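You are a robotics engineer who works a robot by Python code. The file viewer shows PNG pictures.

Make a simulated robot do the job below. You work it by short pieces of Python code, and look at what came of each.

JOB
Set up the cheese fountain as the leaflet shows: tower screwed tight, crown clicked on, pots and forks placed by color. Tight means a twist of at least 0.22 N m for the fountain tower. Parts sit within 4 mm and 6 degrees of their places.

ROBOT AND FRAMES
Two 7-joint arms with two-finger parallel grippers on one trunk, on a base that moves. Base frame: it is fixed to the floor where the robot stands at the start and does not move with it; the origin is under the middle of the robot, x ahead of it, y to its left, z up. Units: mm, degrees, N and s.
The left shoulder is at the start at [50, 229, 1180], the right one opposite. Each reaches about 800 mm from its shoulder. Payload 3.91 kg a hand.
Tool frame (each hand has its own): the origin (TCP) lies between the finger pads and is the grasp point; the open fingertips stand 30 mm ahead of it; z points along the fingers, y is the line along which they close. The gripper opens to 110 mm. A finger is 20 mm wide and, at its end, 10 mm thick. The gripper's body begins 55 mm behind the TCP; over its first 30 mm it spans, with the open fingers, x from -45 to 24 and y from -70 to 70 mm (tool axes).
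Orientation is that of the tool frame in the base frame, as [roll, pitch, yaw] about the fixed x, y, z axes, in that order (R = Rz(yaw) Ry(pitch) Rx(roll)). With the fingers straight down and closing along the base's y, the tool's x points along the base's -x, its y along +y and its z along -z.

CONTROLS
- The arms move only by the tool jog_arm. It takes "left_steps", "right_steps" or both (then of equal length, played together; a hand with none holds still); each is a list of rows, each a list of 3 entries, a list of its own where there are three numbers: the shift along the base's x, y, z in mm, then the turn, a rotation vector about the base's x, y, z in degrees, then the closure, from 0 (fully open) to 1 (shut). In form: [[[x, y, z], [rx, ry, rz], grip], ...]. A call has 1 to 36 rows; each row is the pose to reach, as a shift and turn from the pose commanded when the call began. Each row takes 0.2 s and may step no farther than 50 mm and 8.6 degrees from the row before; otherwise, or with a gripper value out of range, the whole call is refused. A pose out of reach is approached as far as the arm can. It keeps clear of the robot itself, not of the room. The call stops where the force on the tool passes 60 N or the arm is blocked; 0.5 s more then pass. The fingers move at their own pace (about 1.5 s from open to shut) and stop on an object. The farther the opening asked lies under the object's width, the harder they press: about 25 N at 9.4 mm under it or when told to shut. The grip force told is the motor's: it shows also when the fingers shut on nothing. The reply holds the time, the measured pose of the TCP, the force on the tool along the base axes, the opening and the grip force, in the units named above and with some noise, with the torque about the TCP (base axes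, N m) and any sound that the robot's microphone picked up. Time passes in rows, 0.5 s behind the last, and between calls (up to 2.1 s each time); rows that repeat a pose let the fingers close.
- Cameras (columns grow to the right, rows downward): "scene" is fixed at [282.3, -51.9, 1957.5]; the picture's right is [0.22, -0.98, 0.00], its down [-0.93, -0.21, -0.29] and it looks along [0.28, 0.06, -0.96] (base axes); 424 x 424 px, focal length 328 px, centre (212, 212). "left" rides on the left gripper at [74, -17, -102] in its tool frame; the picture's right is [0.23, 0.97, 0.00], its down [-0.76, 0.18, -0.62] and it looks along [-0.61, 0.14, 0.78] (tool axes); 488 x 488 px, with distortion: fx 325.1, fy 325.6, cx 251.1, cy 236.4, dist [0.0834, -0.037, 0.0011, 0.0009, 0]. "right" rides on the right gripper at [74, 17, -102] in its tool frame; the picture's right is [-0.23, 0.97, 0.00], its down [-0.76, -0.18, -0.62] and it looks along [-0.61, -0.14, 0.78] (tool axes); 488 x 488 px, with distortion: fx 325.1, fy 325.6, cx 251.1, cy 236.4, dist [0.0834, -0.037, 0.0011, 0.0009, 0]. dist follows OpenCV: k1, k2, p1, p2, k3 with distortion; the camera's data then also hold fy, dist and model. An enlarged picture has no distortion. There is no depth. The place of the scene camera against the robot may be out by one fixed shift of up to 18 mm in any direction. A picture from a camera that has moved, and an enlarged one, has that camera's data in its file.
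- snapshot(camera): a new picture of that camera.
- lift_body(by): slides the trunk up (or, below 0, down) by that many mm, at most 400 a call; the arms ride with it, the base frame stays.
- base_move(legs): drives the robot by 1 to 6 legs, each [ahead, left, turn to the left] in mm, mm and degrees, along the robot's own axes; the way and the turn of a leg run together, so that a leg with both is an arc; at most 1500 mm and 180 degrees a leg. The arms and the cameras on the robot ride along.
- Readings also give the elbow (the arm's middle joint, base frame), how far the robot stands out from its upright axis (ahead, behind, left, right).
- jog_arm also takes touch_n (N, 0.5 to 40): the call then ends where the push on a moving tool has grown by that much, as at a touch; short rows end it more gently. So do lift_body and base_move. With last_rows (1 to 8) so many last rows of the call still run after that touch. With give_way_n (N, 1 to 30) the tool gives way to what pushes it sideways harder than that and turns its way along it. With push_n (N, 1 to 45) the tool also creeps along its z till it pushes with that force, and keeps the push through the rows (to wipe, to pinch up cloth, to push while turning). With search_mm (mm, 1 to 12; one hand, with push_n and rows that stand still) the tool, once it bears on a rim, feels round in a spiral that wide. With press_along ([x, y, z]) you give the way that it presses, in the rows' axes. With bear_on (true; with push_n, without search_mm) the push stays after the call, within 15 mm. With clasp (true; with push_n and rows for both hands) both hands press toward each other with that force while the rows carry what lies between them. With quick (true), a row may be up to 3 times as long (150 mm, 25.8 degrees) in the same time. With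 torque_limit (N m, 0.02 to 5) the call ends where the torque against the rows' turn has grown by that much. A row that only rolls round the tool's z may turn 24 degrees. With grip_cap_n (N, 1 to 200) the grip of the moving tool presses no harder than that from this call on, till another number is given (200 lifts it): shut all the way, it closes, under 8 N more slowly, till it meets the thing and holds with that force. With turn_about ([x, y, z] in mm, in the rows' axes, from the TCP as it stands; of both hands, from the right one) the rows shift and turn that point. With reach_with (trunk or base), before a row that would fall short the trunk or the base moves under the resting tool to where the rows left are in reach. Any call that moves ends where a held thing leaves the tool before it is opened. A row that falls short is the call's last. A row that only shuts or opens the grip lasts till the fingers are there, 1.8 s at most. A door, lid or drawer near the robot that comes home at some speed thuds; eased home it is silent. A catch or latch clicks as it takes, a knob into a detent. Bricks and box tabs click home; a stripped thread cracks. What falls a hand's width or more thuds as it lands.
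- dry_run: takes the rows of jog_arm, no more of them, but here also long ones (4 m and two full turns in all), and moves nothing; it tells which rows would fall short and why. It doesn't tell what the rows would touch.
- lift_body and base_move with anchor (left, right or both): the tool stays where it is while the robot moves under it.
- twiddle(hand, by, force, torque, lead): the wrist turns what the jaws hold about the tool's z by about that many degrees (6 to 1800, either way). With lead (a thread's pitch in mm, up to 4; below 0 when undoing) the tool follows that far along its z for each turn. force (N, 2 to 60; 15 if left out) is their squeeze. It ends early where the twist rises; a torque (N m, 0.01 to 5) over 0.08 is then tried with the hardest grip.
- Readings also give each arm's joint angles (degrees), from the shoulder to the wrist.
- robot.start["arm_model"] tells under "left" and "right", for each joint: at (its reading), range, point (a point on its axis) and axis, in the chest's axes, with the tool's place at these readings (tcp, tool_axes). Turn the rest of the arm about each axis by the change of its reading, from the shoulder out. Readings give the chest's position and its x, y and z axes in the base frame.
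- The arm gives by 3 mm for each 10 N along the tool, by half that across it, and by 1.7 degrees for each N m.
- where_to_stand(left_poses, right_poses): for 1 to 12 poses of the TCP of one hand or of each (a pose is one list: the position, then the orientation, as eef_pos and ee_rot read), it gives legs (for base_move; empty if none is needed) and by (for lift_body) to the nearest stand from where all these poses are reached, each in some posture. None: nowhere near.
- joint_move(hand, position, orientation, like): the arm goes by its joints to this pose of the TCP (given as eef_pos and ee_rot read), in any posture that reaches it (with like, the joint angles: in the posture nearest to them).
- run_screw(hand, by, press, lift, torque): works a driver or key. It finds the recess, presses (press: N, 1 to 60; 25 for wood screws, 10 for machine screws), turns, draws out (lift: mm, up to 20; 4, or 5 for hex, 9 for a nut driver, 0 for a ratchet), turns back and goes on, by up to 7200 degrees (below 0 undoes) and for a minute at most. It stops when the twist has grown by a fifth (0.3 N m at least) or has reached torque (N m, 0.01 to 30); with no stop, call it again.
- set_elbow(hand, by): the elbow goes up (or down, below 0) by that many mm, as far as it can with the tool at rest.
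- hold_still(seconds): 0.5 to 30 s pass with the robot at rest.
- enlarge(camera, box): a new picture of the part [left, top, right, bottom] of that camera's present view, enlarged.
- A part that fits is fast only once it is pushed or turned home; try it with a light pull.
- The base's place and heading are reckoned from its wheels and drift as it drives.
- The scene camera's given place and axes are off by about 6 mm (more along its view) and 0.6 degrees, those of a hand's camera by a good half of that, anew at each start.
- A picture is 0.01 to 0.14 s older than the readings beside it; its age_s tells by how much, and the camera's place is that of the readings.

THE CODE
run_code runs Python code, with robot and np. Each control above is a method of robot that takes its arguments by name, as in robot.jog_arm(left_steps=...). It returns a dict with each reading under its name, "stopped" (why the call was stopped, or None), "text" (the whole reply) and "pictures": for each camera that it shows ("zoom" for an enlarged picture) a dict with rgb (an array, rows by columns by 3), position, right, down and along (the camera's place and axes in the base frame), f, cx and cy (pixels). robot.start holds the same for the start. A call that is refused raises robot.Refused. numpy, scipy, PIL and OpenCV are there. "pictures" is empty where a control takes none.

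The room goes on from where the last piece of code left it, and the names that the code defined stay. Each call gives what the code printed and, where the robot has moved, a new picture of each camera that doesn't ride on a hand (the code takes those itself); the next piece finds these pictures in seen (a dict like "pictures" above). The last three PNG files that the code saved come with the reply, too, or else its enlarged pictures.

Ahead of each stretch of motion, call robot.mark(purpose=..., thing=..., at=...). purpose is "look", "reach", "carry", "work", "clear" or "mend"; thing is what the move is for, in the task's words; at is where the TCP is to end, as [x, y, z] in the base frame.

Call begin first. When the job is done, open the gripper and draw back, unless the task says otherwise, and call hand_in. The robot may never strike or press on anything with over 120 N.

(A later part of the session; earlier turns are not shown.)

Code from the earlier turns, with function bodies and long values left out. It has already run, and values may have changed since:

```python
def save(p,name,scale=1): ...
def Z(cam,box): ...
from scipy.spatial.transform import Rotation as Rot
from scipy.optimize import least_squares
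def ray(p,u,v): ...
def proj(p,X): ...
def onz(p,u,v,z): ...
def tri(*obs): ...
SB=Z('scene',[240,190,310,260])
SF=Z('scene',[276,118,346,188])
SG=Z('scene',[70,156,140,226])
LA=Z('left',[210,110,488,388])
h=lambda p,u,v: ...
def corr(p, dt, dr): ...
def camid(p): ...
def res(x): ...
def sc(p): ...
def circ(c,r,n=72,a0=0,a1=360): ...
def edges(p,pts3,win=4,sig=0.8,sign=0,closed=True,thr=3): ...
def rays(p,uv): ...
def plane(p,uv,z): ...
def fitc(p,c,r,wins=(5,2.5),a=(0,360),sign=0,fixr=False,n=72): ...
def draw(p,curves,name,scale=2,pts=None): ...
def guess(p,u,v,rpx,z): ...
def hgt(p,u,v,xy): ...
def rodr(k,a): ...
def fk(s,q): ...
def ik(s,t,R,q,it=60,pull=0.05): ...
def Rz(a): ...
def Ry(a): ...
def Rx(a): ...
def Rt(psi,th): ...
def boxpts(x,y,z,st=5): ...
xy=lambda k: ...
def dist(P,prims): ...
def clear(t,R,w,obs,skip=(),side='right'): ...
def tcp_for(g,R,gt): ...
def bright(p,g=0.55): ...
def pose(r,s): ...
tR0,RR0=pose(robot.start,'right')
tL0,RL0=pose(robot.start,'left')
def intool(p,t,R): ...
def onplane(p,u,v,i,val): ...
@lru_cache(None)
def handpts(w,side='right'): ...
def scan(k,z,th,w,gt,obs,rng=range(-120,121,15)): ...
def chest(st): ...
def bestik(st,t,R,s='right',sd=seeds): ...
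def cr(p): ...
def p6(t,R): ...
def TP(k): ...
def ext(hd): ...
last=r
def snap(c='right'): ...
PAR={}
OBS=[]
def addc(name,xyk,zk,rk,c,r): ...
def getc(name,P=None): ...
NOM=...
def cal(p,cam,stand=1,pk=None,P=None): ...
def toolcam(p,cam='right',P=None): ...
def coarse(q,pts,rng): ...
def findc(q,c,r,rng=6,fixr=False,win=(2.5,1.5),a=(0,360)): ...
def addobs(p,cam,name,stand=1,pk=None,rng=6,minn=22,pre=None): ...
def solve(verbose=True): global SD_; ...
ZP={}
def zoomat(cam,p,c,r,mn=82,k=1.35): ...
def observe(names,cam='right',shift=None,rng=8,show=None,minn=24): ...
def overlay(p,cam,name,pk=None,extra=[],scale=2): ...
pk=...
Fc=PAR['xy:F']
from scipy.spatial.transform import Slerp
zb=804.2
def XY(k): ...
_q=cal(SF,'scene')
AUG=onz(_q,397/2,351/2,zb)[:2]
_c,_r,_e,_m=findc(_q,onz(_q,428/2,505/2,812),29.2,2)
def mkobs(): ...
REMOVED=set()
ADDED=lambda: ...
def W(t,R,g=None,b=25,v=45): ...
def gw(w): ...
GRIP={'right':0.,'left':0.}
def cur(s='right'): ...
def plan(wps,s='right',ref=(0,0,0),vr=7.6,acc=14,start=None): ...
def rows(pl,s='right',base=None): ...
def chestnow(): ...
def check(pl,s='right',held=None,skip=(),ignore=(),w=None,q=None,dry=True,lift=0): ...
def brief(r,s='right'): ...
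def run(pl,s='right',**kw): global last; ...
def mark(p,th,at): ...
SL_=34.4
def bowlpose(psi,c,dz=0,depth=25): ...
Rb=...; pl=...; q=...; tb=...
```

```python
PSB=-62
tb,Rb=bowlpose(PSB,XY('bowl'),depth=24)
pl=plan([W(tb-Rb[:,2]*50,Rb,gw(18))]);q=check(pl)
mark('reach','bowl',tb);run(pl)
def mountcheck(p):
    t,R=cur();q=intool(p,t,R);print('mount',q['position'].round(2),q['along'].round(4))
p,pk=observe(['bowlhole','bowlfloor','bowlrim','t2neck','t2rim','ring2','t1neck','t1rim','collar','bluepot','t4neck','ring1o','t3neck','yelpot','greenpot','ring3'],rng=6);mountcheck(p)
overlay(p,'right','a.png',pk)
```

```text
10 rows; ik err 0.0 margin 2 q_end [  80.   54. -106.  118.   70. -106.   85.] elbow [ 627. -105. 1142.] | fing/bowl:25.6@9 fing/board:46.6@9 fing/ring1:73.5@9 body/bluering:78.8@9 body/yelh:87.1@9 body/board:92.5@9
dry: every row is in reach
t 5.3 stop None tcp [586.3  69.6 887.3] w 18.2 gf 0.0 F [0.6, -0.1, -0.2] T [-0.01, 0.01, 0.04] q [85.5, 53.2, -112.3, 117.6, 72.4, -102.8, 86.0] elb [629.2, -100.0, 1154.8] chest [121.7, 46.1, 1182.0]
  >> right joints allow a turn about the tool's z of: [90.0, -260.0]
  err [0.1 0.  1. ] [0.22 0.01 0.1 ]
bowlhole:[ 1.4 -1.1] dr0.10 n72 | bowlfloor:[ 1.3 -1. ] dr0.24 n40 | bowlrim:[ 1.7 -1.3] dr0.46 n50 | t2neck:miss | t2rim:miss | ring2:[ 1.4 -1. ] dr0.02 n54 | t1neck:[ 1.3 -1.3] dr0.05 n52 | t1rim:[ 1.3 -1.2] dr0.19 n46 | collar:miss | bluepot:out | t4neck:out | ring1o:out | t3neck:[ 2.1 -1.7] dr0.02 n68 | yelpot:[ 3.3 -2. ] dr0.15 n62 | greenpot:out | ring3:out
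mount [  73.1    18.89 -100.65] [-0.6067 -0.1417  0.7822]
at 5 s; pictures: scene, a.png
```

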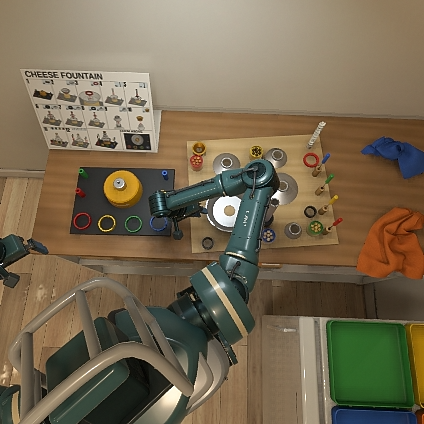

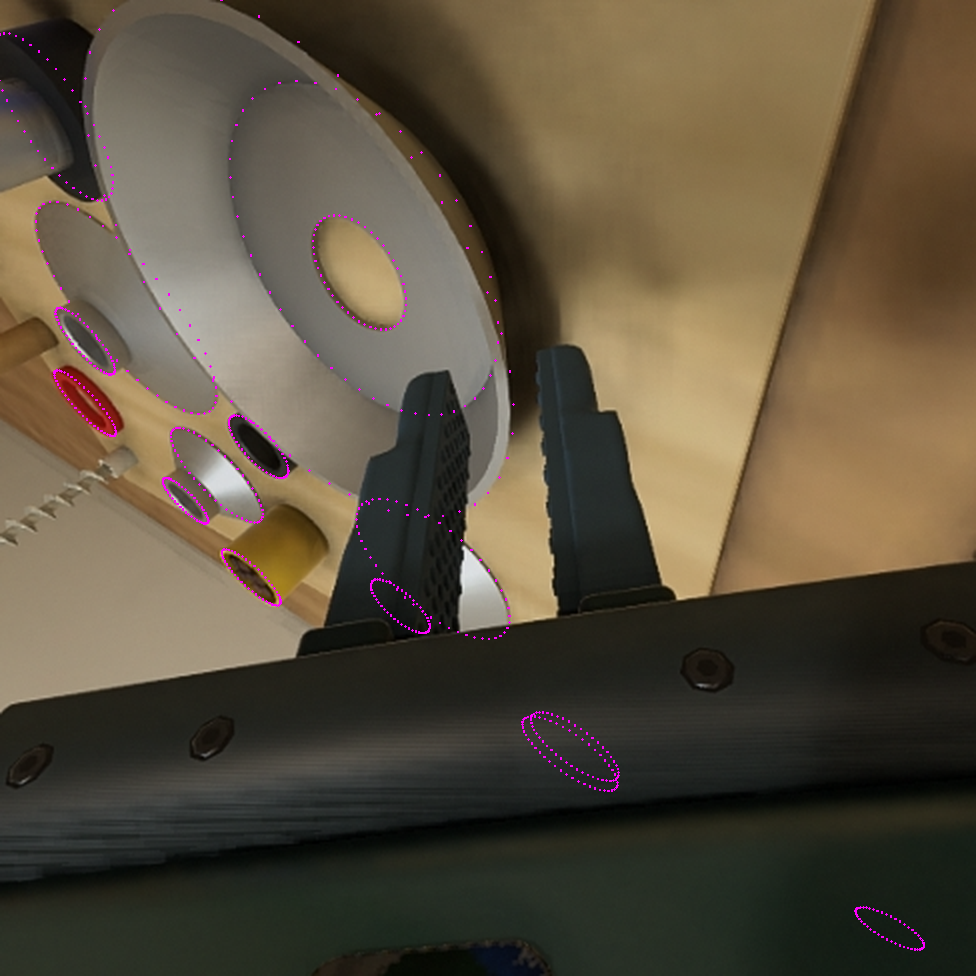

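```python
NOM['right']['position']=np.array([73.8,17.2,-101.8]);NOM['left']['position']=np.array([73.8,-17.2,-101.8])
def orth(M):
    U,_,Vt=np.linalg.svd(M);return U@Vt
def camtool(p,s='right'):
    M=orth(np.stack([p['right'],p['down'],p['along']],1));N=orth(np.stack([NOM[s][k] for k in('right','down','along')],1))
    R=M@N.T;return np.array(p['position'])-R@NOM[s]['position'],R
def cur(s='right'): return camtool(snap(s),s)
print(addobs(Z('right',[10,160,100,250]),'right','seal',1,pk,rng=6))
solve();print(cur()[0])
za=Z('right',[0,195,90,285]);save(bright(za,.8),'a.png',2)
overlay(Z('right',[0,0,130,130]),'right','b.png',pk)
```

```text
(array([ 915.43318889, -297.83107741,  812.        ]), np.float64(29.336795337394992), 70, 0.07020897271500104)
obs 73 bad []
scene [-5.34  6.45 11.84  0.32  0.06 -0.68] [0.97 1.11 0.96 0.05 0.05 0.07]
right [ 0.21 -4.72 -0.62  0.1  -0.08 -0.02] [0.17 0.25 0.27 0.03 0.05 0.05]
drift [-1.71  1.24  0.68] [0.49 0.56 0.06]
ring1=819.1 ring2=819.1 ring3=819.1 bowlfloor=809.1 bowlrim=841.2 collar=826.0 seal=814.1 crown=823.1 boss=890.1 pring=824.6 pot=851.3 neck=833.2 trim=807.1 stand=855.3 holder=860.3 towtop=995.2 pin=905.9 basetop=862.6 sd [30.]
F [625.4 360.7] [0.5  0.45]
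[586.54260839  70.48659357 885.40907459]
at 5 s; pictures: a.png, b.png
```

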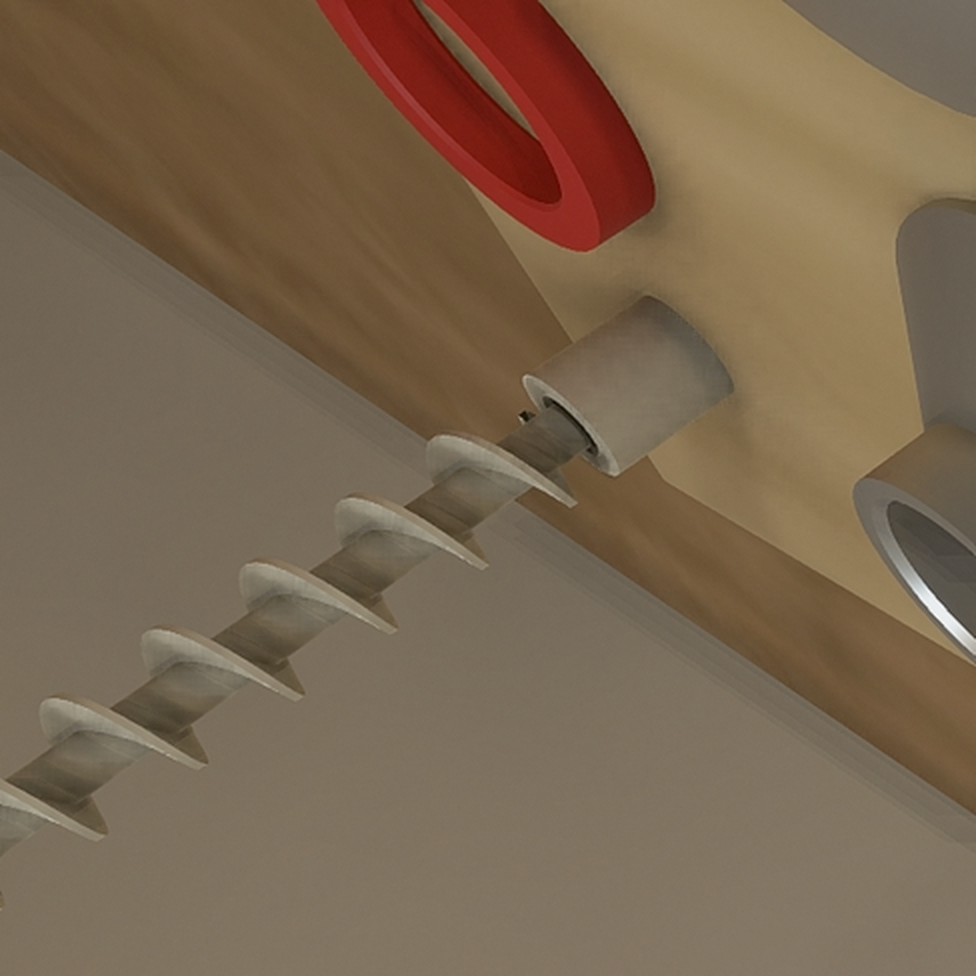

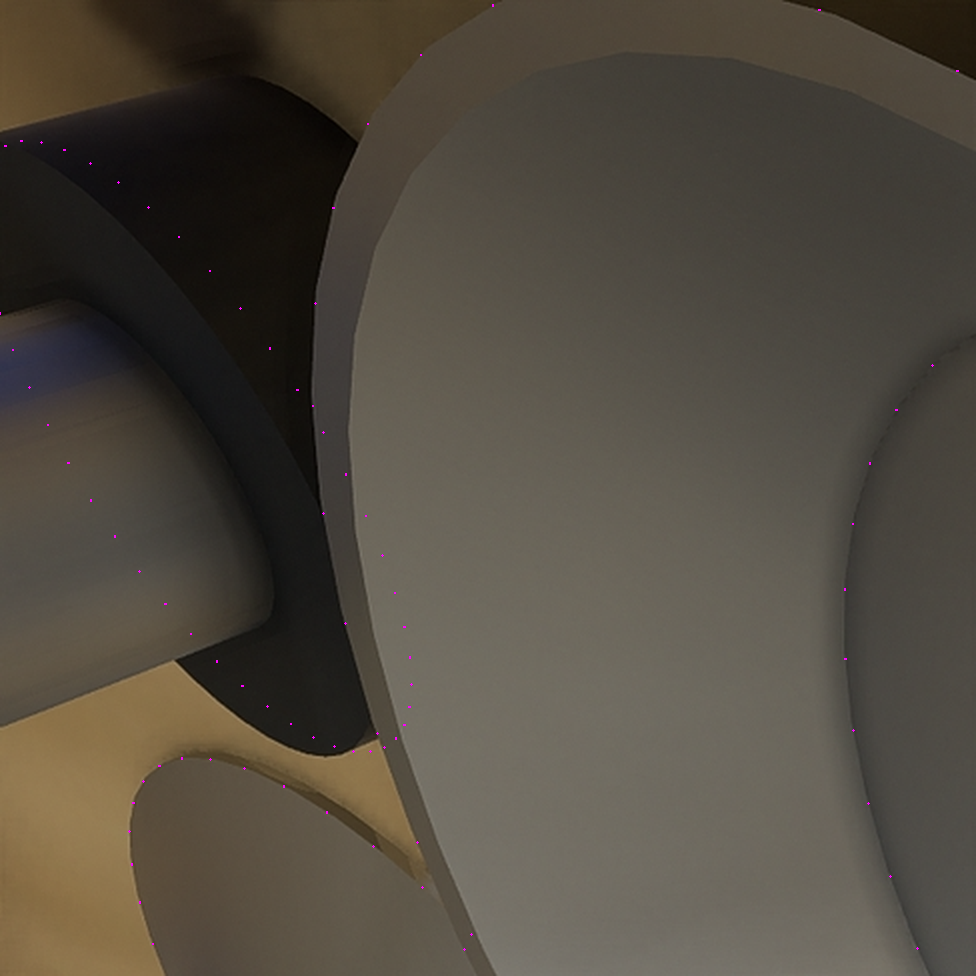

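```python
zb=805.2
PAR['z:collar'][0]=831.5;c,r,e,m=findc(cal(SB,'scene'),onz(cal(SB,'scene'),312/2,335/2,831.5),28,1);PAR['xy:tower']=c[:2].copy()
print(addobs(Z('right',[0,0,130,130]),'right','collar',1,pk,rng=8,minn=15));solve();print(XY('tower'),XY('bowl'))
def bowlpose(psi,c,dz=0,depth=24):
    R=Rt(psi,SL_)@Rz(90);d=np.array([np.cos(np.radians(psi)),np.sin(np.radians(psi)),0])
    return np.r_[c,PAR['z:bowlrim'][0]+dz]-84.1*d+R[:,2]*(depth-30),R
tb,Rb=bowlpose(PSB,XY('bowl'))
pl=plan([W(tb,Rb,gw(18),v=25)]);check(pl,skip=('bowl',),dry=False)
pl+= [(tb,Rb,1.0)]
run(pl)
p=snap();save(p,'a.png',2)
```

```text
(array([ 637.61588111, -160.62591421,  831.5       ]), np.float64(27.771186279038), 31, 0.015658456788074204)
obs 74 bad []
scene [-5.31  6.53 11.87  0.33  0.06 -0.68] [0.96 1.08 0.96 0.05 0.05 0.07]
right [ 0.21 -4.72 -0.61  0.1  -0.08 -0.02] [0.17 0.25 0.27 0.03 0.05 0.05]
drift [-1.71  1.24  0.68] [0.49 0.56 0.06]
ring1=819.1 ring2=819.2 ring3=819.1 bowlfloor=809.1 bowlrim=841.2 collar=830.2 seal=814.1 crown=823.6 boss=890.1 pring=824.6 pot=851.3 neck=833.2 trim=807.1 stand=855.3 holder=860.3 towtop=998.9 pin=905.9 basetop=862.6 sd [30.]
F [625.4 360.7] [0.5  0.45]
[ 639.23758819 -163.30041887] [641.0528309  -32.53774564]
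4 rows; ik err 0.0 margin 13 q_end [  81.   56. -115.  115.   66.  -98.   84.] elbow [ 627. -115. 1143.] | fing/board:5.4@3 body/board:51.3@3 body/bowl:60.5@3 fing/ring1:66.4@3 body/bluering:66.6@2 body/ring1:81.8@3
t 6.9 stop None tcp [599.3  44.7 848.7] w 2.9 gf 24.4 F [-0.1, -1.5, 0.8] T [0.08, -0.06, -0.06] q [81.3, 56.0, -115.1, 115.3, 66.1, -98.0, 83.8] elb [623.4, -111.9, 1145.5] chest [121.6, 46.0, 1182.0]
  >> right joints allow a turn about the tool's z of: [90.0, -260.0]
  err [-0.7 -0.   2.6] [-0.48 -0.37  0.1 ]
at 7 s; pictures: scene, a.png
```

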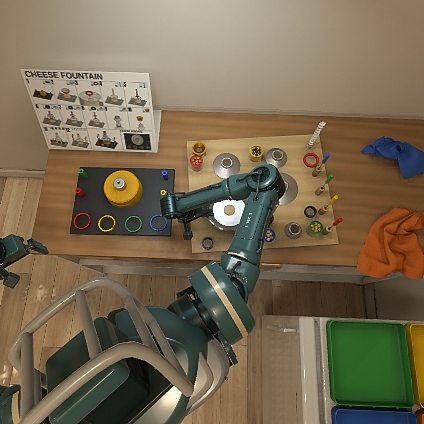

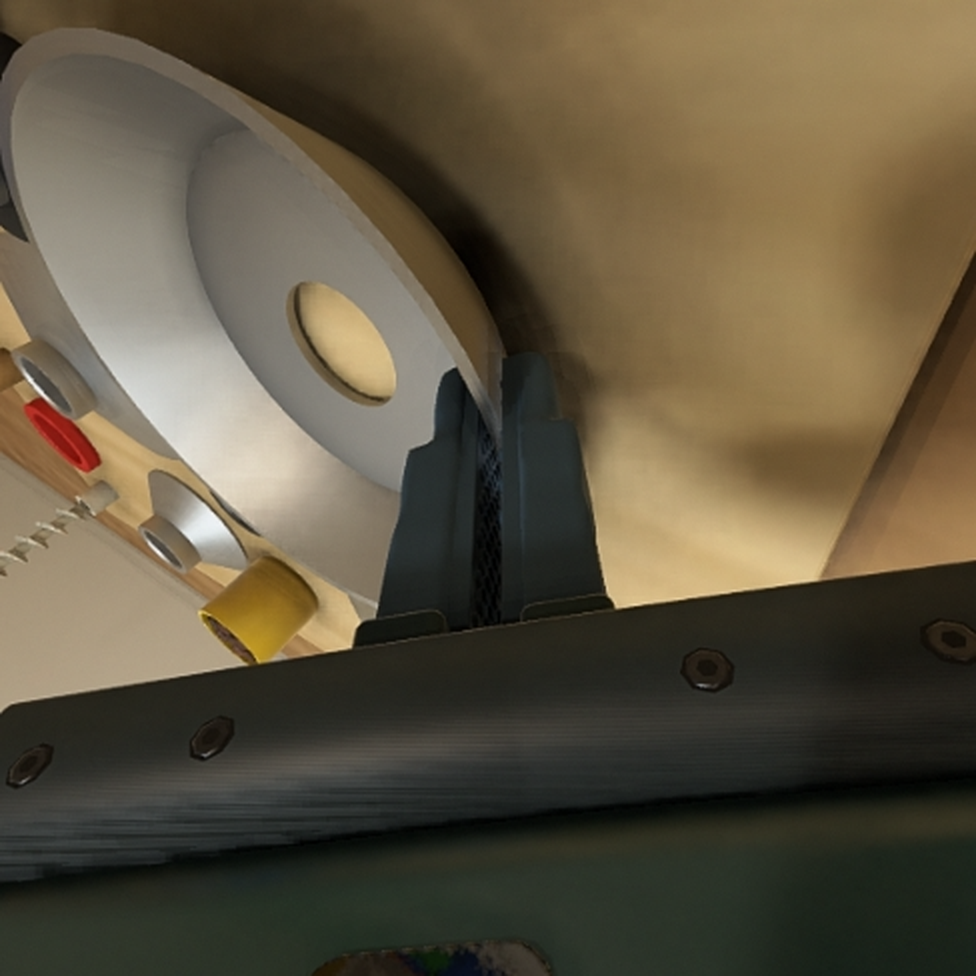

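```python
t,R=cur();print(t,t-tb)
cb=np.r_[XY('bowl'),zb];refb=R.T@(cb-t);Rb0=R.copy()
def objpose(c,R,ref): return np.array(c,float)-R@ref
heldb=(np.r_[circ(cb,62,24),circ(cb+[0,0,36],86.5,36)]-t)@R
R2=Rz(25-PSB)@Rb0;F=XY('F')
pl=plan([W(objpose(cb+[0,0,125],Rb0,refb),Rb0,b=50,v=35),W(objpose([*F,932],R2,refb),R2,b=18),W(objpose([*F,910],R2,refb),R2,v=15)],ref=refb,acc=10)
check(pl,held=heldb,ignore=('bowl',),w=4)
mark('carry','bowl',objpose([*F,862.6],R2,refb));run(pl)
p=snap();t,R=camtool(p);q=cal(p,'right');cbn=t+R@refb;print(cbn)
draw(q,[circ(cbn+[0,0,4],21.2),circ(cbn+[0,0,4],60),circ(cbn+[0,0,36],86.3),circ([*F,890.6],18.6),circ([*F,904.5],2.6,12)],'a.png')
```

```text
[600.45052985  44.50782702 847.98333746] [ 0.47167304 -0.20333743  1.86364222]
19 rows; ik err 0.0 margin 4 q_end [  97.   27. -112.  110.   56.  -81.   22.] elbow [ 606.   44. 1211.] | fing/board:17.9@0 held/tower:27.1@0 held/base:28.9@14 held/ring1:46.9@0 held/bluepot:54.4@0 held/ring2:57.6@0
dry: every row is in reach
t 11.2 stop None tcp [543.3 324.9 951.5] w 2.5 gf 24.5 F [0.3, 0.0, -2.2] T [-0.05, 0.13, 0.02] q [100.7, 25.1, -115.7, 109.8, 58.1, -78.1, 23.8] elb [599.2, 51.0, 1225.4] chest [121.8, 45.1, 1180.2]
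  >> right joints allow a turn about the tool's z of: [230.0, -210.0]
  err [-3.1  0.7 -1.3] [ 0.1   0.38 -0.06]
[621.84493105 361.58954082 908.07120306]
at 11 s; pictures: scene, a.png
```

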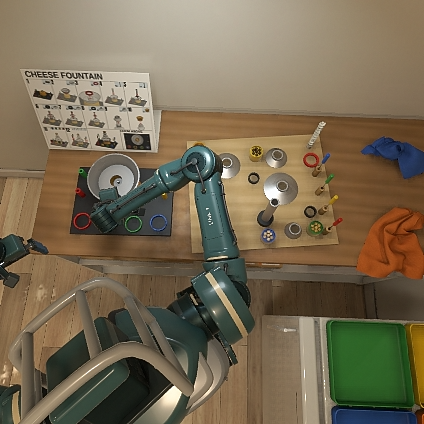

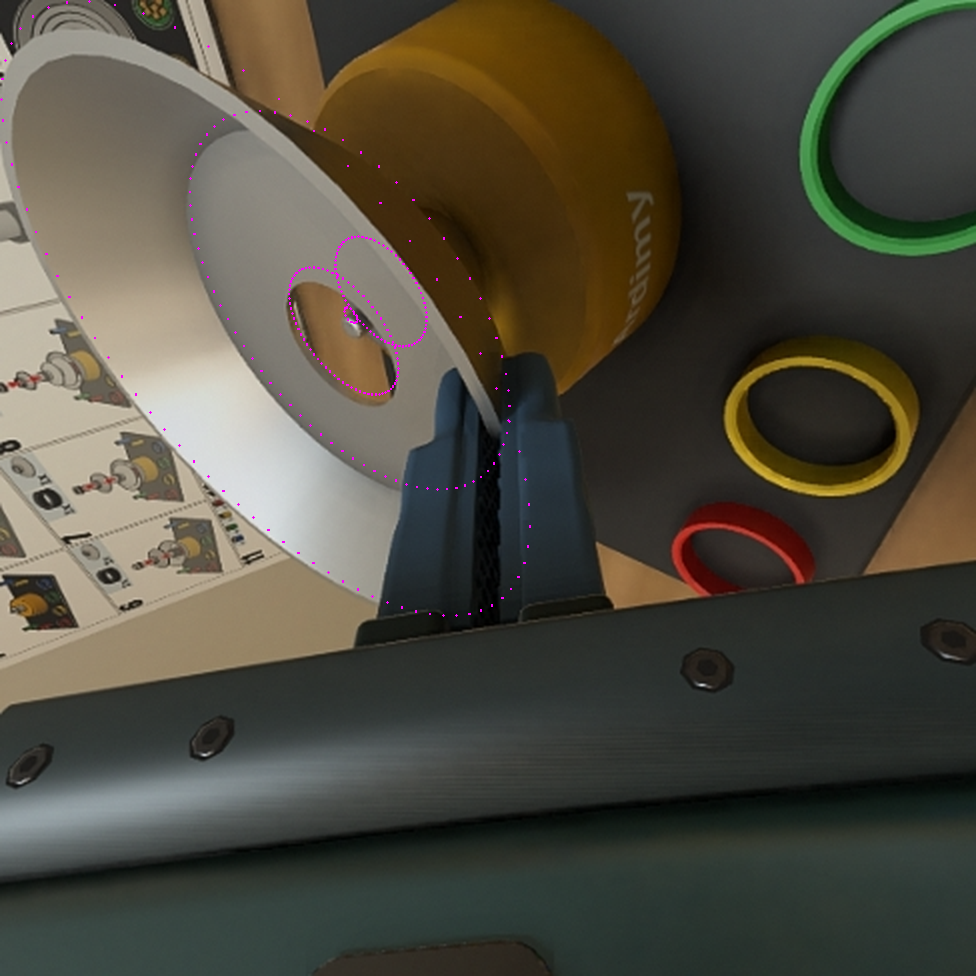

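```python
n0=len(OBS)
p,pk=observe(['greenring','yelring','redring','basetop'],rng=20)
zz=Z('right',[110,90,240,220]);overlay(zz,'right','a.png')
overlay(p,'right','b.png')
ss=Z('scene',[80,145,150,215]);q=cal(ss,'scene');draw(q,[circ(cbn+[0,0,4],21.2),circ(cbn+[0,0,4],60),circ(cbn+[0,0,36],86.3),circ([*F,890.6],18.6),circ([*F,904.5],2.6,12)],'c.png')
```

```text
greenring:[-2.3  2.3] dr0.05 n40 | yelring:[-2.5  2.8] dr0.17 n72 | redring:[-2.9  3.9] dr0.35 n45 | basetop:miss
at 11 s; pictures: a.png, b.png, c.png
```

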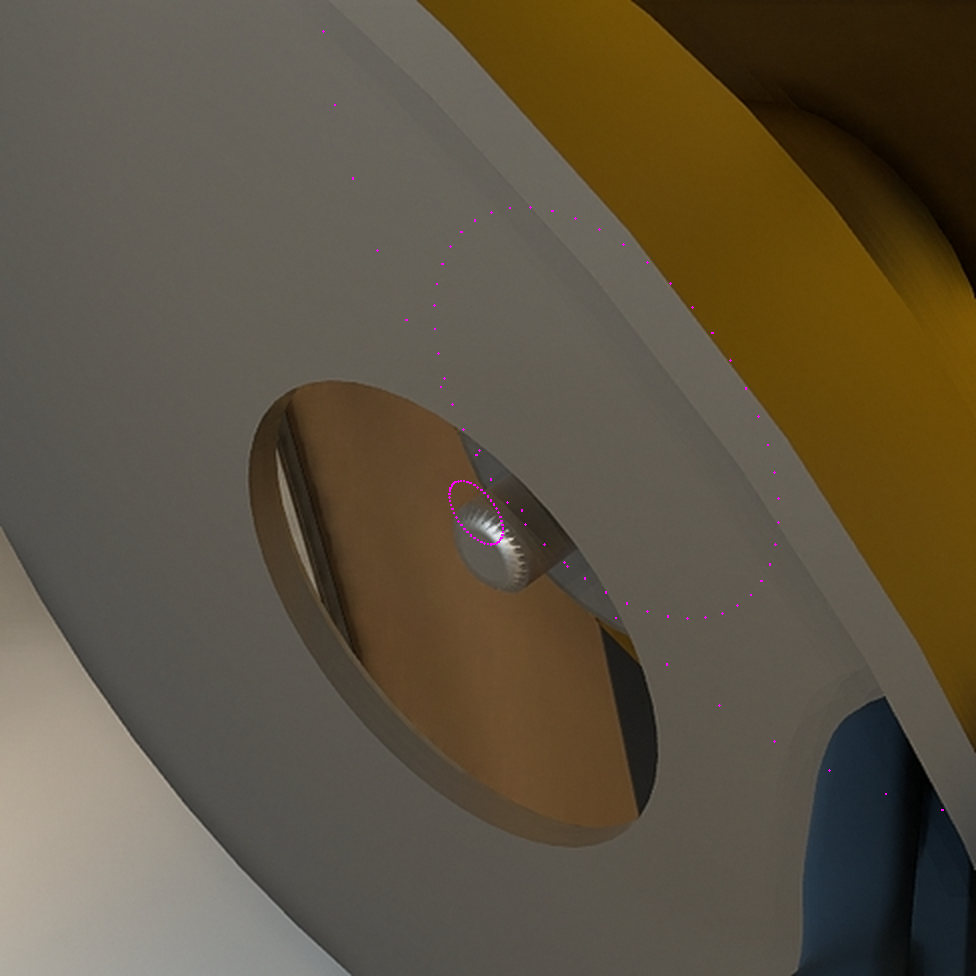

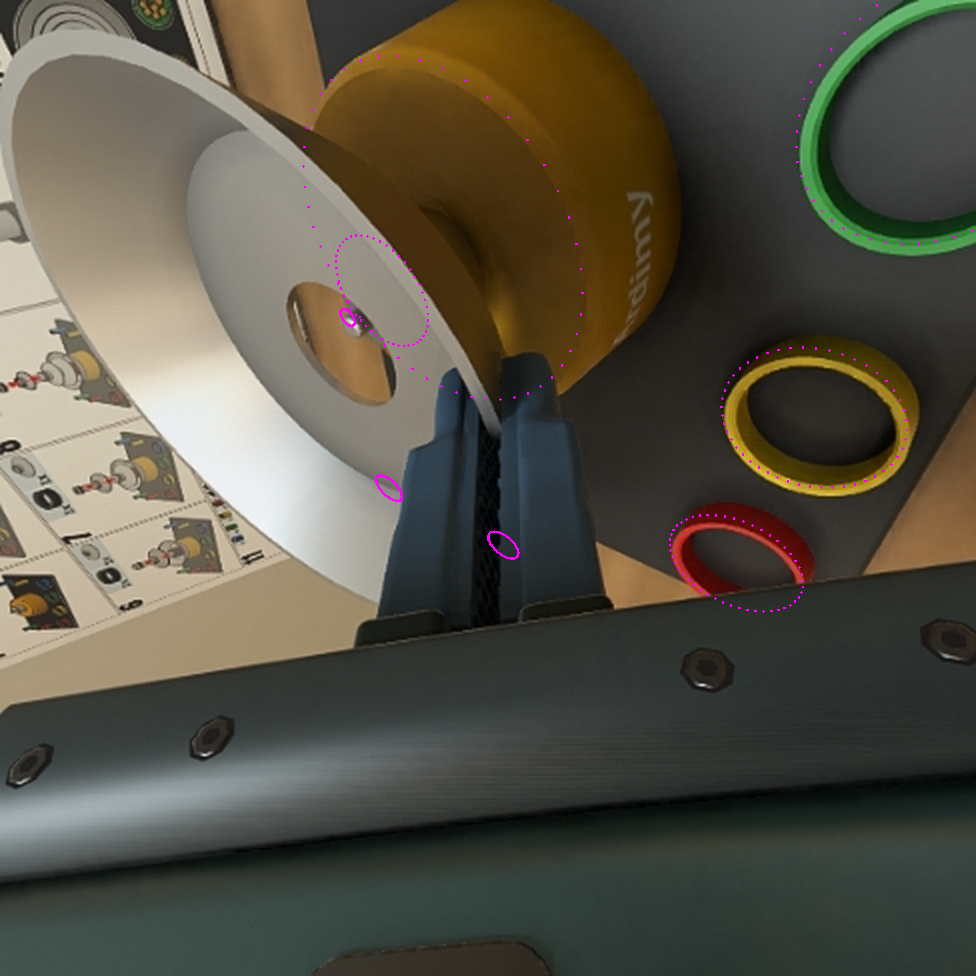

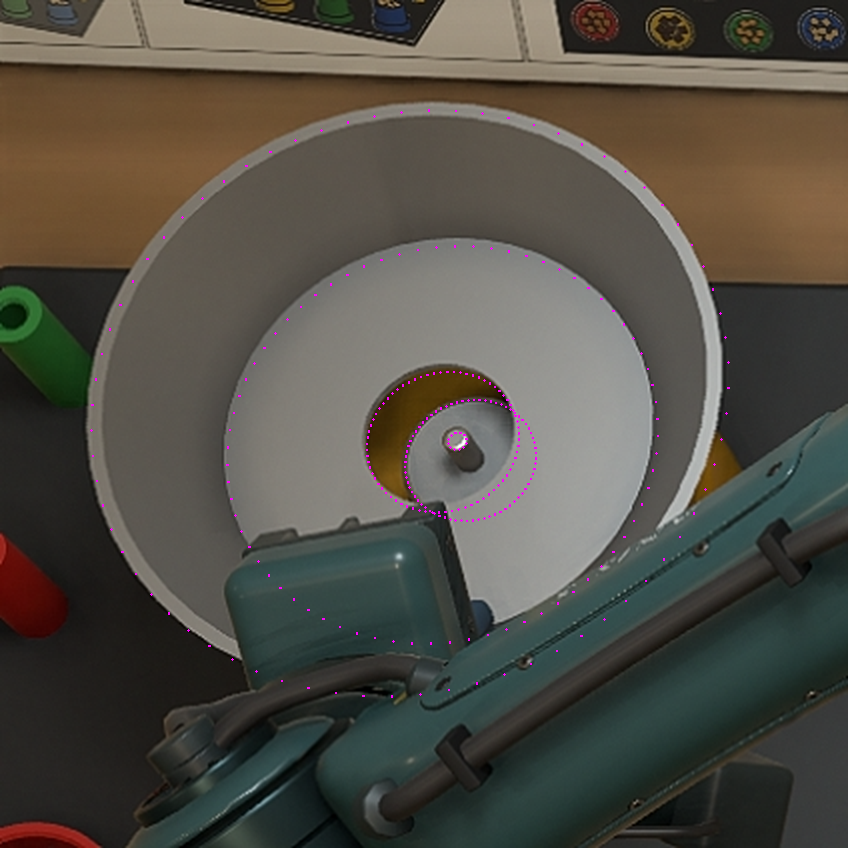

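```python
solve();print({k:PAR[k].round(2) for k in PAR if k.startswith('pk')})
print(addobs(Z('right',[130,0,330,200]),'right','basetop',1,pk,rng=6,minn=15))
def fitrigid(views,circles,c0,n0=(0,0),iters=(8,4,2,1.5),prior=3.0,show=True):
    # circles: (dz, r) on one axis; returns centre of dz=0 and the axis' lean (deg about x,y)
    x=np.r_[np.array(c0,float),n0]
    def frame(x): return x[:3],Rot.from_rotvec(np.radians([x[3],x[4],0])).as_matrix()
    for w in iters:
        c,Rm=frame(x);E=[]
        for q,idx in views:
            for i in idx:
                dz,r=circles[i];e=edges(q,circ([0,0,dz],r,72)@Rm.T+c,w)
                if len(e)>5:E.append((q,i,rays(q,e)))
        def f(x):
            c,Rm=frame(x);out=[]
            for q,i,d in E:
                o=Rm.T@(q['position']-c);d=d@Rm;P=o+d*((circles[i][0]-o[2])/d[:,2])[:,None];out.append(np.linalg.norm(P[:,:2],axis=1)-circles[i][1])
            return np.r_[np.concatenate(out),x[3:]/prior*.3,(x[:3]-c0)*.01]
        s=least_squares(f,x,loss='cauchy',f_scale=.25 if w<5 else .6);x=s.x
    c,Rm=frame(x)
    if show: print('fit',x.round(2),'inliers',int((np.abs(s.fun)<.3).sum()),'/',len(s.fun))
    return c,Rm,[circ([0,0,dz],r,60)@Rm.T+c for dz,r in circles]
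BC=[(3.9,21.2),(3.9,60),(36,86.3)]
qs=cal(ss,'scene');qh=cal(p,'right',1,pk)
fitrigid([(qs,[0,1,2])],BC,cbn)
fitrigid([(qh,[0,1,2])],BC,cbn+[0,3,0])
c,Rm,cv=fitrigid([(qs,[0,1,2]),(qh,[0,1,2])],BC,cbn+[0,3,0])
draw(qs,cv,'a.png');overlay(p,'right','b.png',pk,extra=cv)
```

```text
obs 77 bad []
scene [-4.17  5.66 11.57  0.28 -0.04 -0.88] [0.93 1.06 0.86 0.05 0.05 0.06]
right [-0.23 -4.79 -1.2   0.09  0.05 -0.17] [0.15 0.22 0.25 0.03 0.05 0.05]
drift [-1.17  0.51  0.73] [0.47 0.52 0.06]
ring1=820.0 ring2=819.8 ring3=819.8 bowlfloor=809.7 bowlrim=841.8 collar=830.8 seal=814.7 crown=824.1 boss=890.1 pring=825.9 pot=851.9 neck=833.8 trim=807.7 stand=855.8 holder=861.2 towtop=999.8 pin=905.9 basetop=863.5 sd [30.]
F [623.7 361.2] [0.37 0.39]
{'pkL0': array([-0.02, -0.1 , -0.08,  0.01,  0.  , -0.  ]), 'pkR0': array([ 0.07,  0.16, -0.05, -0.02,  0.04,  0.05]), 'pk2': array([ 0.02,  0.06, -0.21,  0.04, -0.01,  0.01]), 'pk3': array([ 0.64,  0.07, -0.37, -0.09, -0.  , -0.03]), 'pk4': array([-0.17, -0.74, -0.23,  0.09,  0.01, -0.04])}
(array([623.74233028, 361.65463341, 863.49402419]), np.float64(58.385459788408234), 28, 0.05237182921165129)
fit [ 6.2208e+02  3.6395e+02  9.0908e+02 -5.4000e-01 -4.2000e-01] inliers 182 / 194
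fit [ 6.2144e+02  3.6358e+02  9.1043e+02 -4.7000e-01 -5.8000e-01] inliers 137 / 154
fit [ 6.2148e+02  3.6341e+02  9.1050e+02 -4.8000e-01 -5.2000e-01] inliers 296 / 343
at 11 s; pictures: a.png, b.png
```

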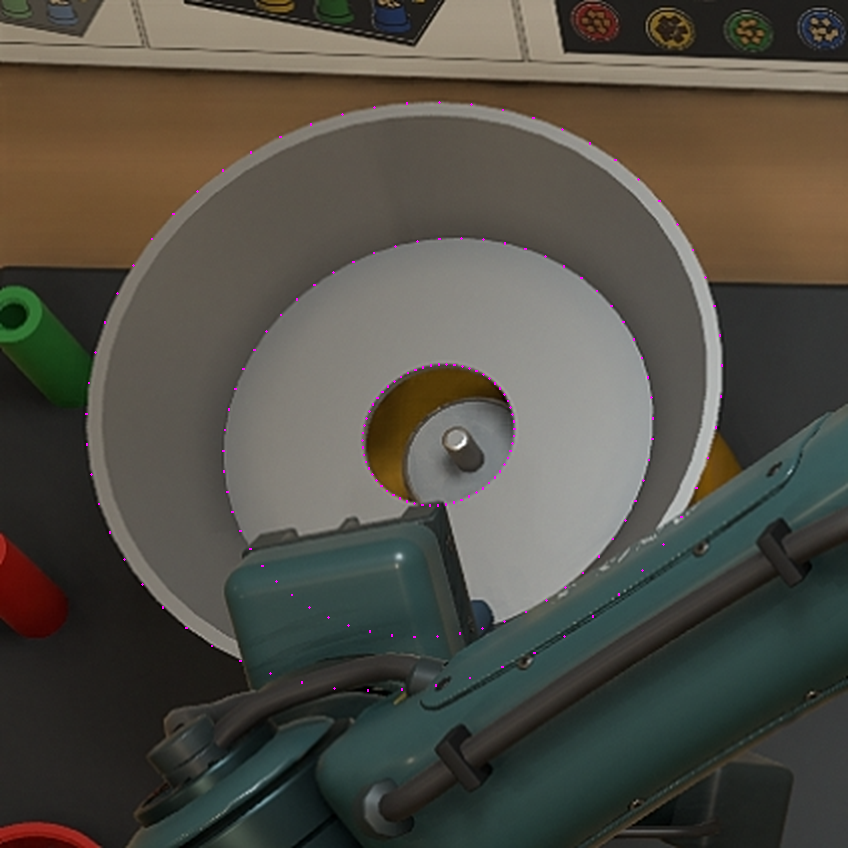

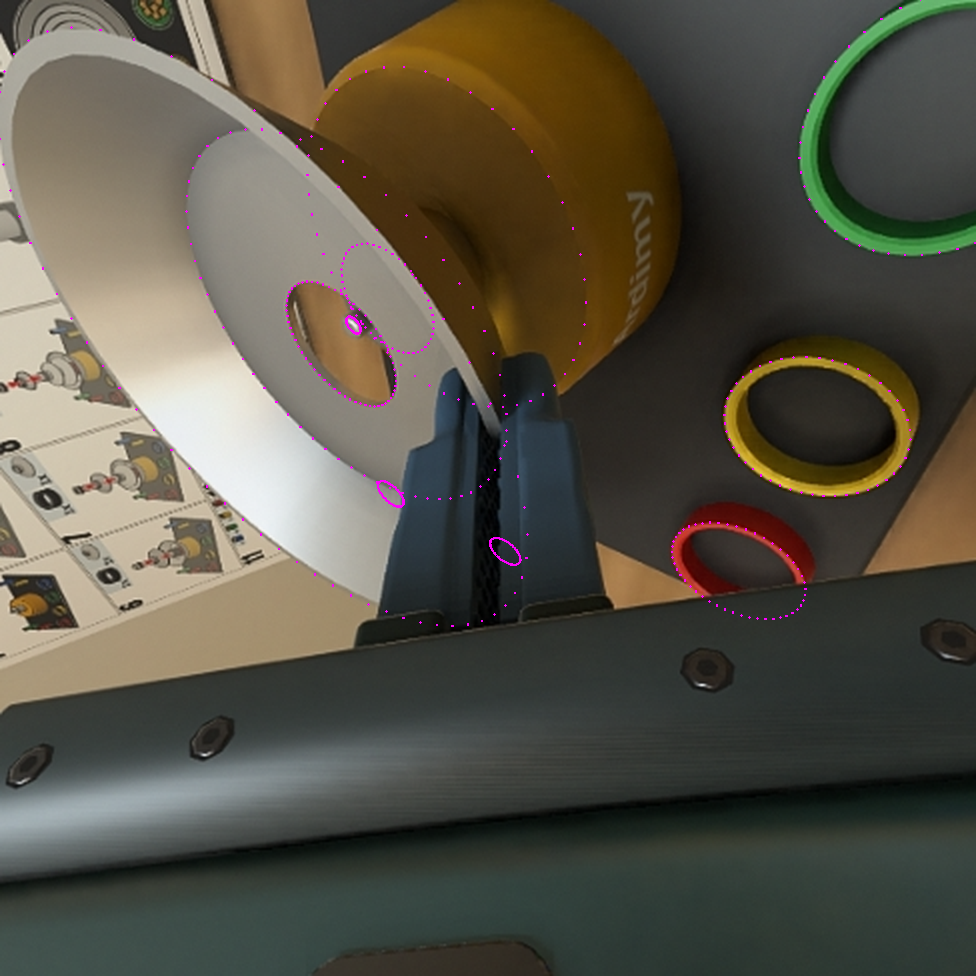

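```python
F=XY('F');t,R=cur();refb=R.T@(c-t);R3=Rm.T@R
pl=plan([W(objpose([*F,900],R3,refb),R3,v=12,b=5),W(objpose([*F,861.5],R3,refb),R3,v=12)],ref=refb,acc=8)
r=run(pl,touch_n=4)
t,R=cur();print(t+R@refb)
ss=Z('scene',[80,145,150,215]);p=snap()
c,Rm,cv=fitrigid([(cal(ss,'scene'),[0,1,2]),(cal(p,'right'),[0,1,2])],BC,t+R@refb);draw(cal(ss,'scene'),cv,'a.png');save(p,'b.png',2)
```

```text
t 14.0 stop stopped in row 6 (right hand): the force on the tool changed by as much as was asked; the commanded pose now lies on the row's line, as far along as the tool got tcp [546.  322.4 905.2] w 2.5 gf 25.5 F [-0.1, 0.2, 0.2] T [0.0, 0.1, -0.01] q [95.0, 24.4, -118.2, 107.4, 51.7, -75.5, 26.4] elb [607.9, 53.3, 1195.2] chest [121.6, 44.8, 1180.2]
  >> right joints allow a turn about the tool's z of: [220.0, -210.0] / stopped in row 6 (right hand): the force on the tool changed by as much as was asked; the commanded pose now lies on the row's line, as far along as the tool got
  err [ 0.4 -0.4  2.4] [-0.22 -0.49 -0.01]
[626.67463281 361.15579785 863.52127811]
fit [ 6.2448e+02  3.6081e+02  8.6522e+02 -1.5000e-01 -2.2000e-01] inliers 227 / 288
at 14 s; pictures: scene, a.png, b.png
```

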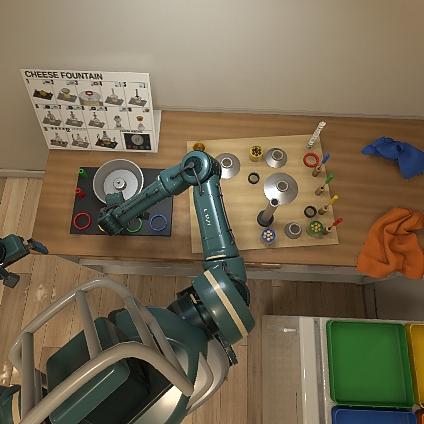

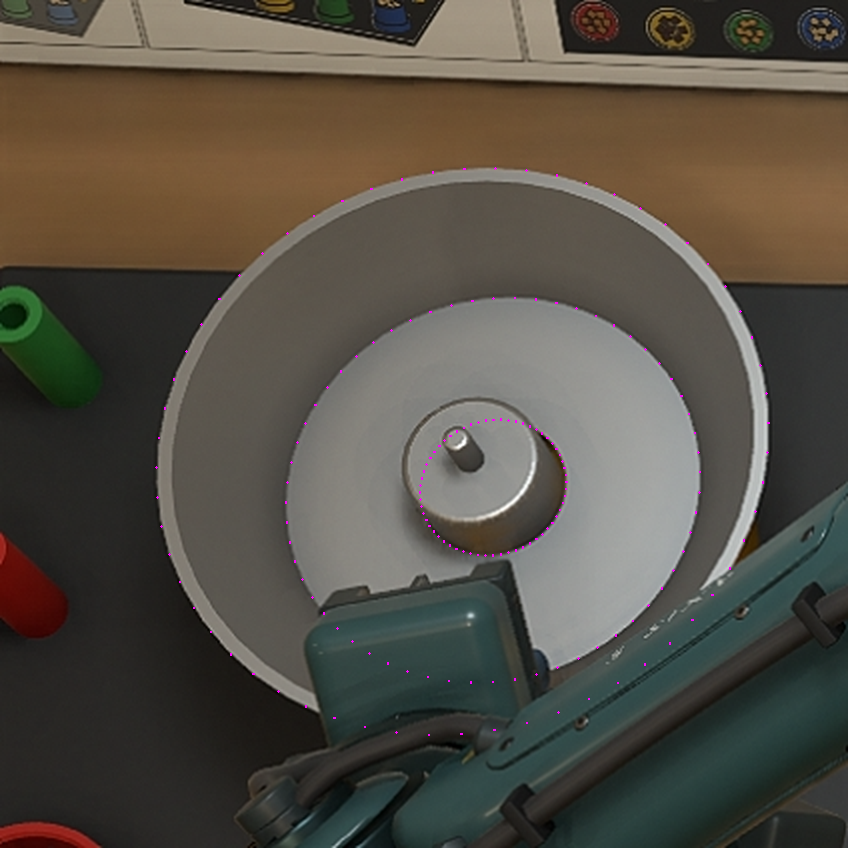

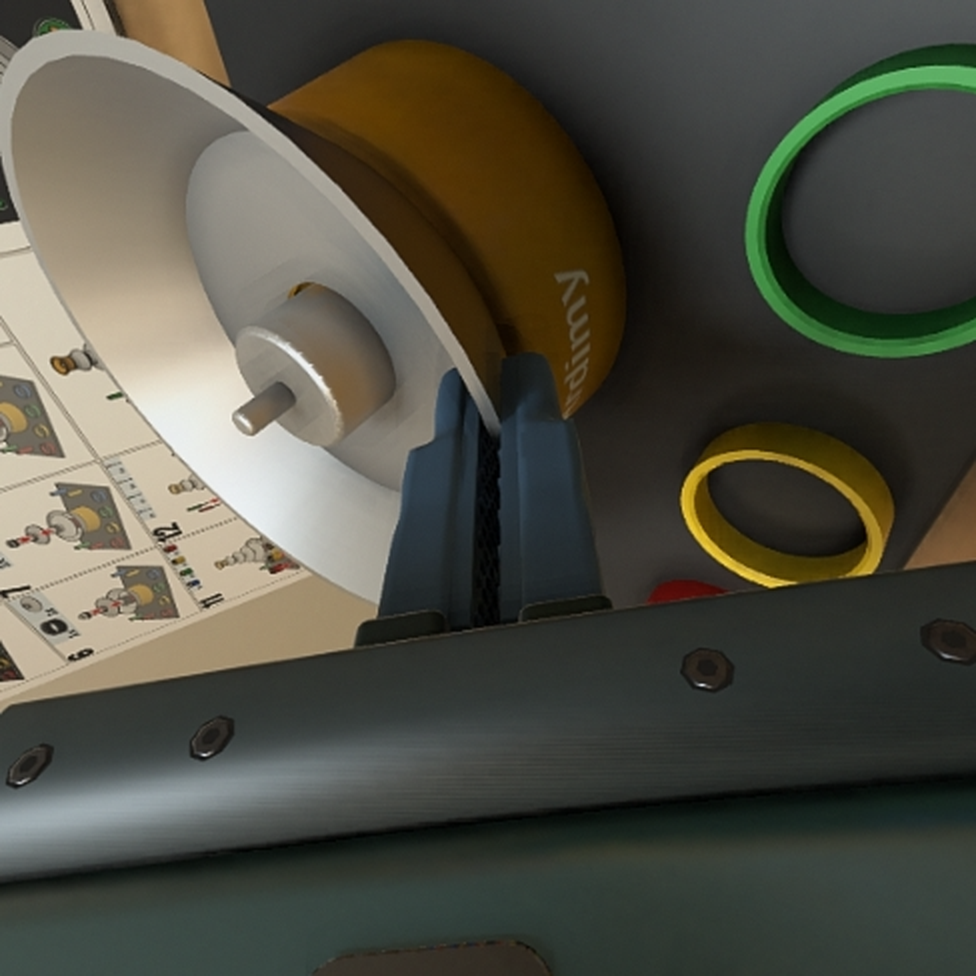

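```python
for i in range(3):
    d=robot.dry_run(right_steps=[[[0,0,1],[0,0,0],1]]);p_=snap();print(list(d.keys()),p_['position'],camtool(p_)[0].round(2))
print(pose(last,'right')[0])
e=robot.enlarge(camera='right',box=[0,0,200,200]);print(e['pictures']['zoom']['position'])
```

```text
['stopped', 'text', 'every row is in reach', 'pictures'] [514.3 225.3 978. ] [548.2  322.97 904.41]
['stopped', 'text', 'every row is in reach', 'pictures'] [514.3 225.3 978. ] [548.2  322.97 904.41]
['stopped', 'text', 'every row is in reach', 'pictures'] [514.3 225.3 978. ] [548.2  322.97 904.41]
[546.  322.4 905.2]
[514.3 225.3 978. ]
at 14 s; pictures: scene, 136_zoom.png
```

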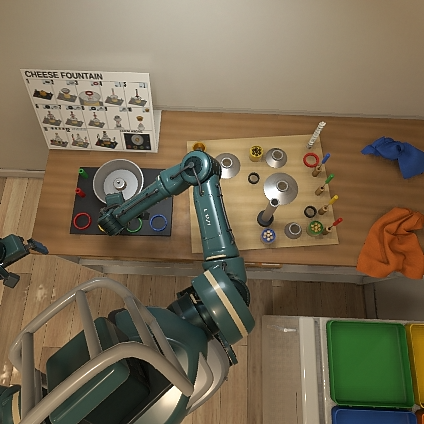

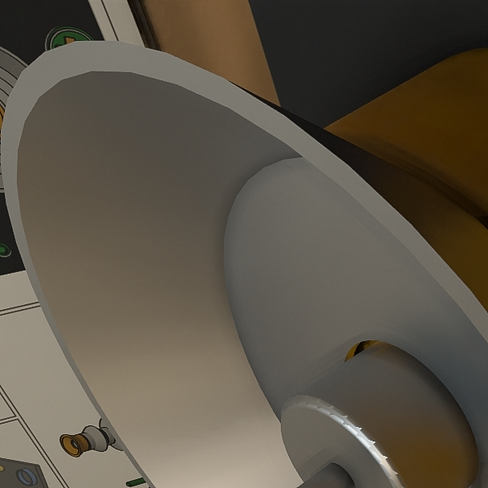

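```python
def cur(s='right'): return pose(last,s)
def repose(p,t,R,s='right',wp=0.2):
    t2,R2_=camtool(p,s);tt=t+(t2-t)*wp;RR=Rot.from_rotvec(0.5*Rot.from_matrix(R2_@R.T).as_rotvec()).as_matrix()@R
    q=dict(p);q['position']=tt+RR@NOM[s]['position'];N=orth(np.stack([NOM[s][k] for k in('right','down','along')],1));M=RR@N
    q['right'],q['down'],q['along']=M.T;return q
rv=lambda v:Rot.from_rotvec(np.radians(v)).as_matrix()
known={'pk2':(np.array([454.8,160.2,1137.6]),Rot.from_euler('xyz',[180,-.1,-133.9],degrees=True).as_matrix()),'pk3':(np.array([586.3,69.6,887.3]),rv([.22,.01,.1])@Rb),'pk4':(np.array([543.3,324.9,951.5]),rv([.1,.38,-.06])@R2),'pkL0':(tL0,RL0),'pkR0':(tR0,RR0)}
for o in OBS:
    if o['pk']: o['p']=repose(o['p'],*known[o['pk']],s=o['cam'])
def snap(c='right'):
    p=robot.snapshot(camera=c)['pictures'][c]
    return p if c=='scene' else repose(p,*cur(c),s=c)
def Z(cam,box):
    p=robot.enlarge(camera=cam,box=[int(round(b)) for b in box])['pictures']['zoom']
    return p if cam=='scene' else repose(p,*cur(cam),s=cam)
solve();print({k:PAR[k].round(2) for k in PAR if k.startswith('pk')})
p,pk=observe(['greenring','yelring'],rng=10)
solve();print(PAR[pk].round(2))
```

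```text
obs 78 bad []
scene [-3.72  5.89 12.61  0.29 -0.05 -0.92] [0.91 1.04 0.85 0.05 0.04 0.06]
right [-0.26 -4.61 -1.37  0.1   0.08 -0.16] [0.15 0.22 0.25 0.03 0.04 0.05]
drift [-0.45  0.26  0.71] [0.47 0.51 0.06]
ring1=821.2 ring2=821.3 ring3=821.4 bowlfloor=811.3 bowlrim=843.3 collar=832.3 seal=816.2 crown=824.5 boss=890.1 pring=826.5 pot=853.3 neck=835.2 trim=809.2 stand=857.3 holder=862.2 towtop=1000.9 pin=905.9 basetop=864.6 sd [30.]
F [623.1 360.3] [0.34 0.35]
{'pkL0': array([-0.15, -0.05, -0.11,  0.01, -0.01, -0.01]), 'pkR0': array([ 0.18,  0.05, -0.01,  0.02,  0.06,  0.05]), 'pk2': array([ 0.06,  0.33, -0.32, -0.01, -0.02,  0.01]), 'pk3': array([ 0.91, -0.09, -0.18, -0.1 , -0.  , -0.04]), 'pk4': array([-0.13, -0.73, -0.5 ,  0.12,  0.04, -0.02])}
greenring:[-0.5  1.1] dr-0.06 n47 | yelring:[-0.4  1. ] dr-0.08 n59
obs 80 bad []
scene [-3.52  5.72 12.07  0.28 -0.07 -0.95] [0.9  1.04 0.83 0.05 0.04 0.06]
right [-0.32 -4.61 -1.58  0.09  0.1  -0.18] [0.15 0.21 0.24 0.03 0.04 0.05]
drift [-0.5   0.25  0.72] [0.47 0.5  0.06]
ring1=821.3 ring2=821.3 ring3=821.4 bowlfloor=811.3 bowlrim=843.3 collar=832.3 seal=816.2 crown=825.0 boss=890.1 pring=826.4 pot=853.4 neck=835.3 trim=809.2 stand=857.3 holder=862.3 towtop=1001.1 pin=905.9 basetop=864.6 sd [30.]
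F [622.9 360.7] [0.3  0.33]
[-0.16 -0.48 -0.45  0.02  0.   -0.02]
at 14 s; pictures: 139_zoom.png, 140_zoom.png
```

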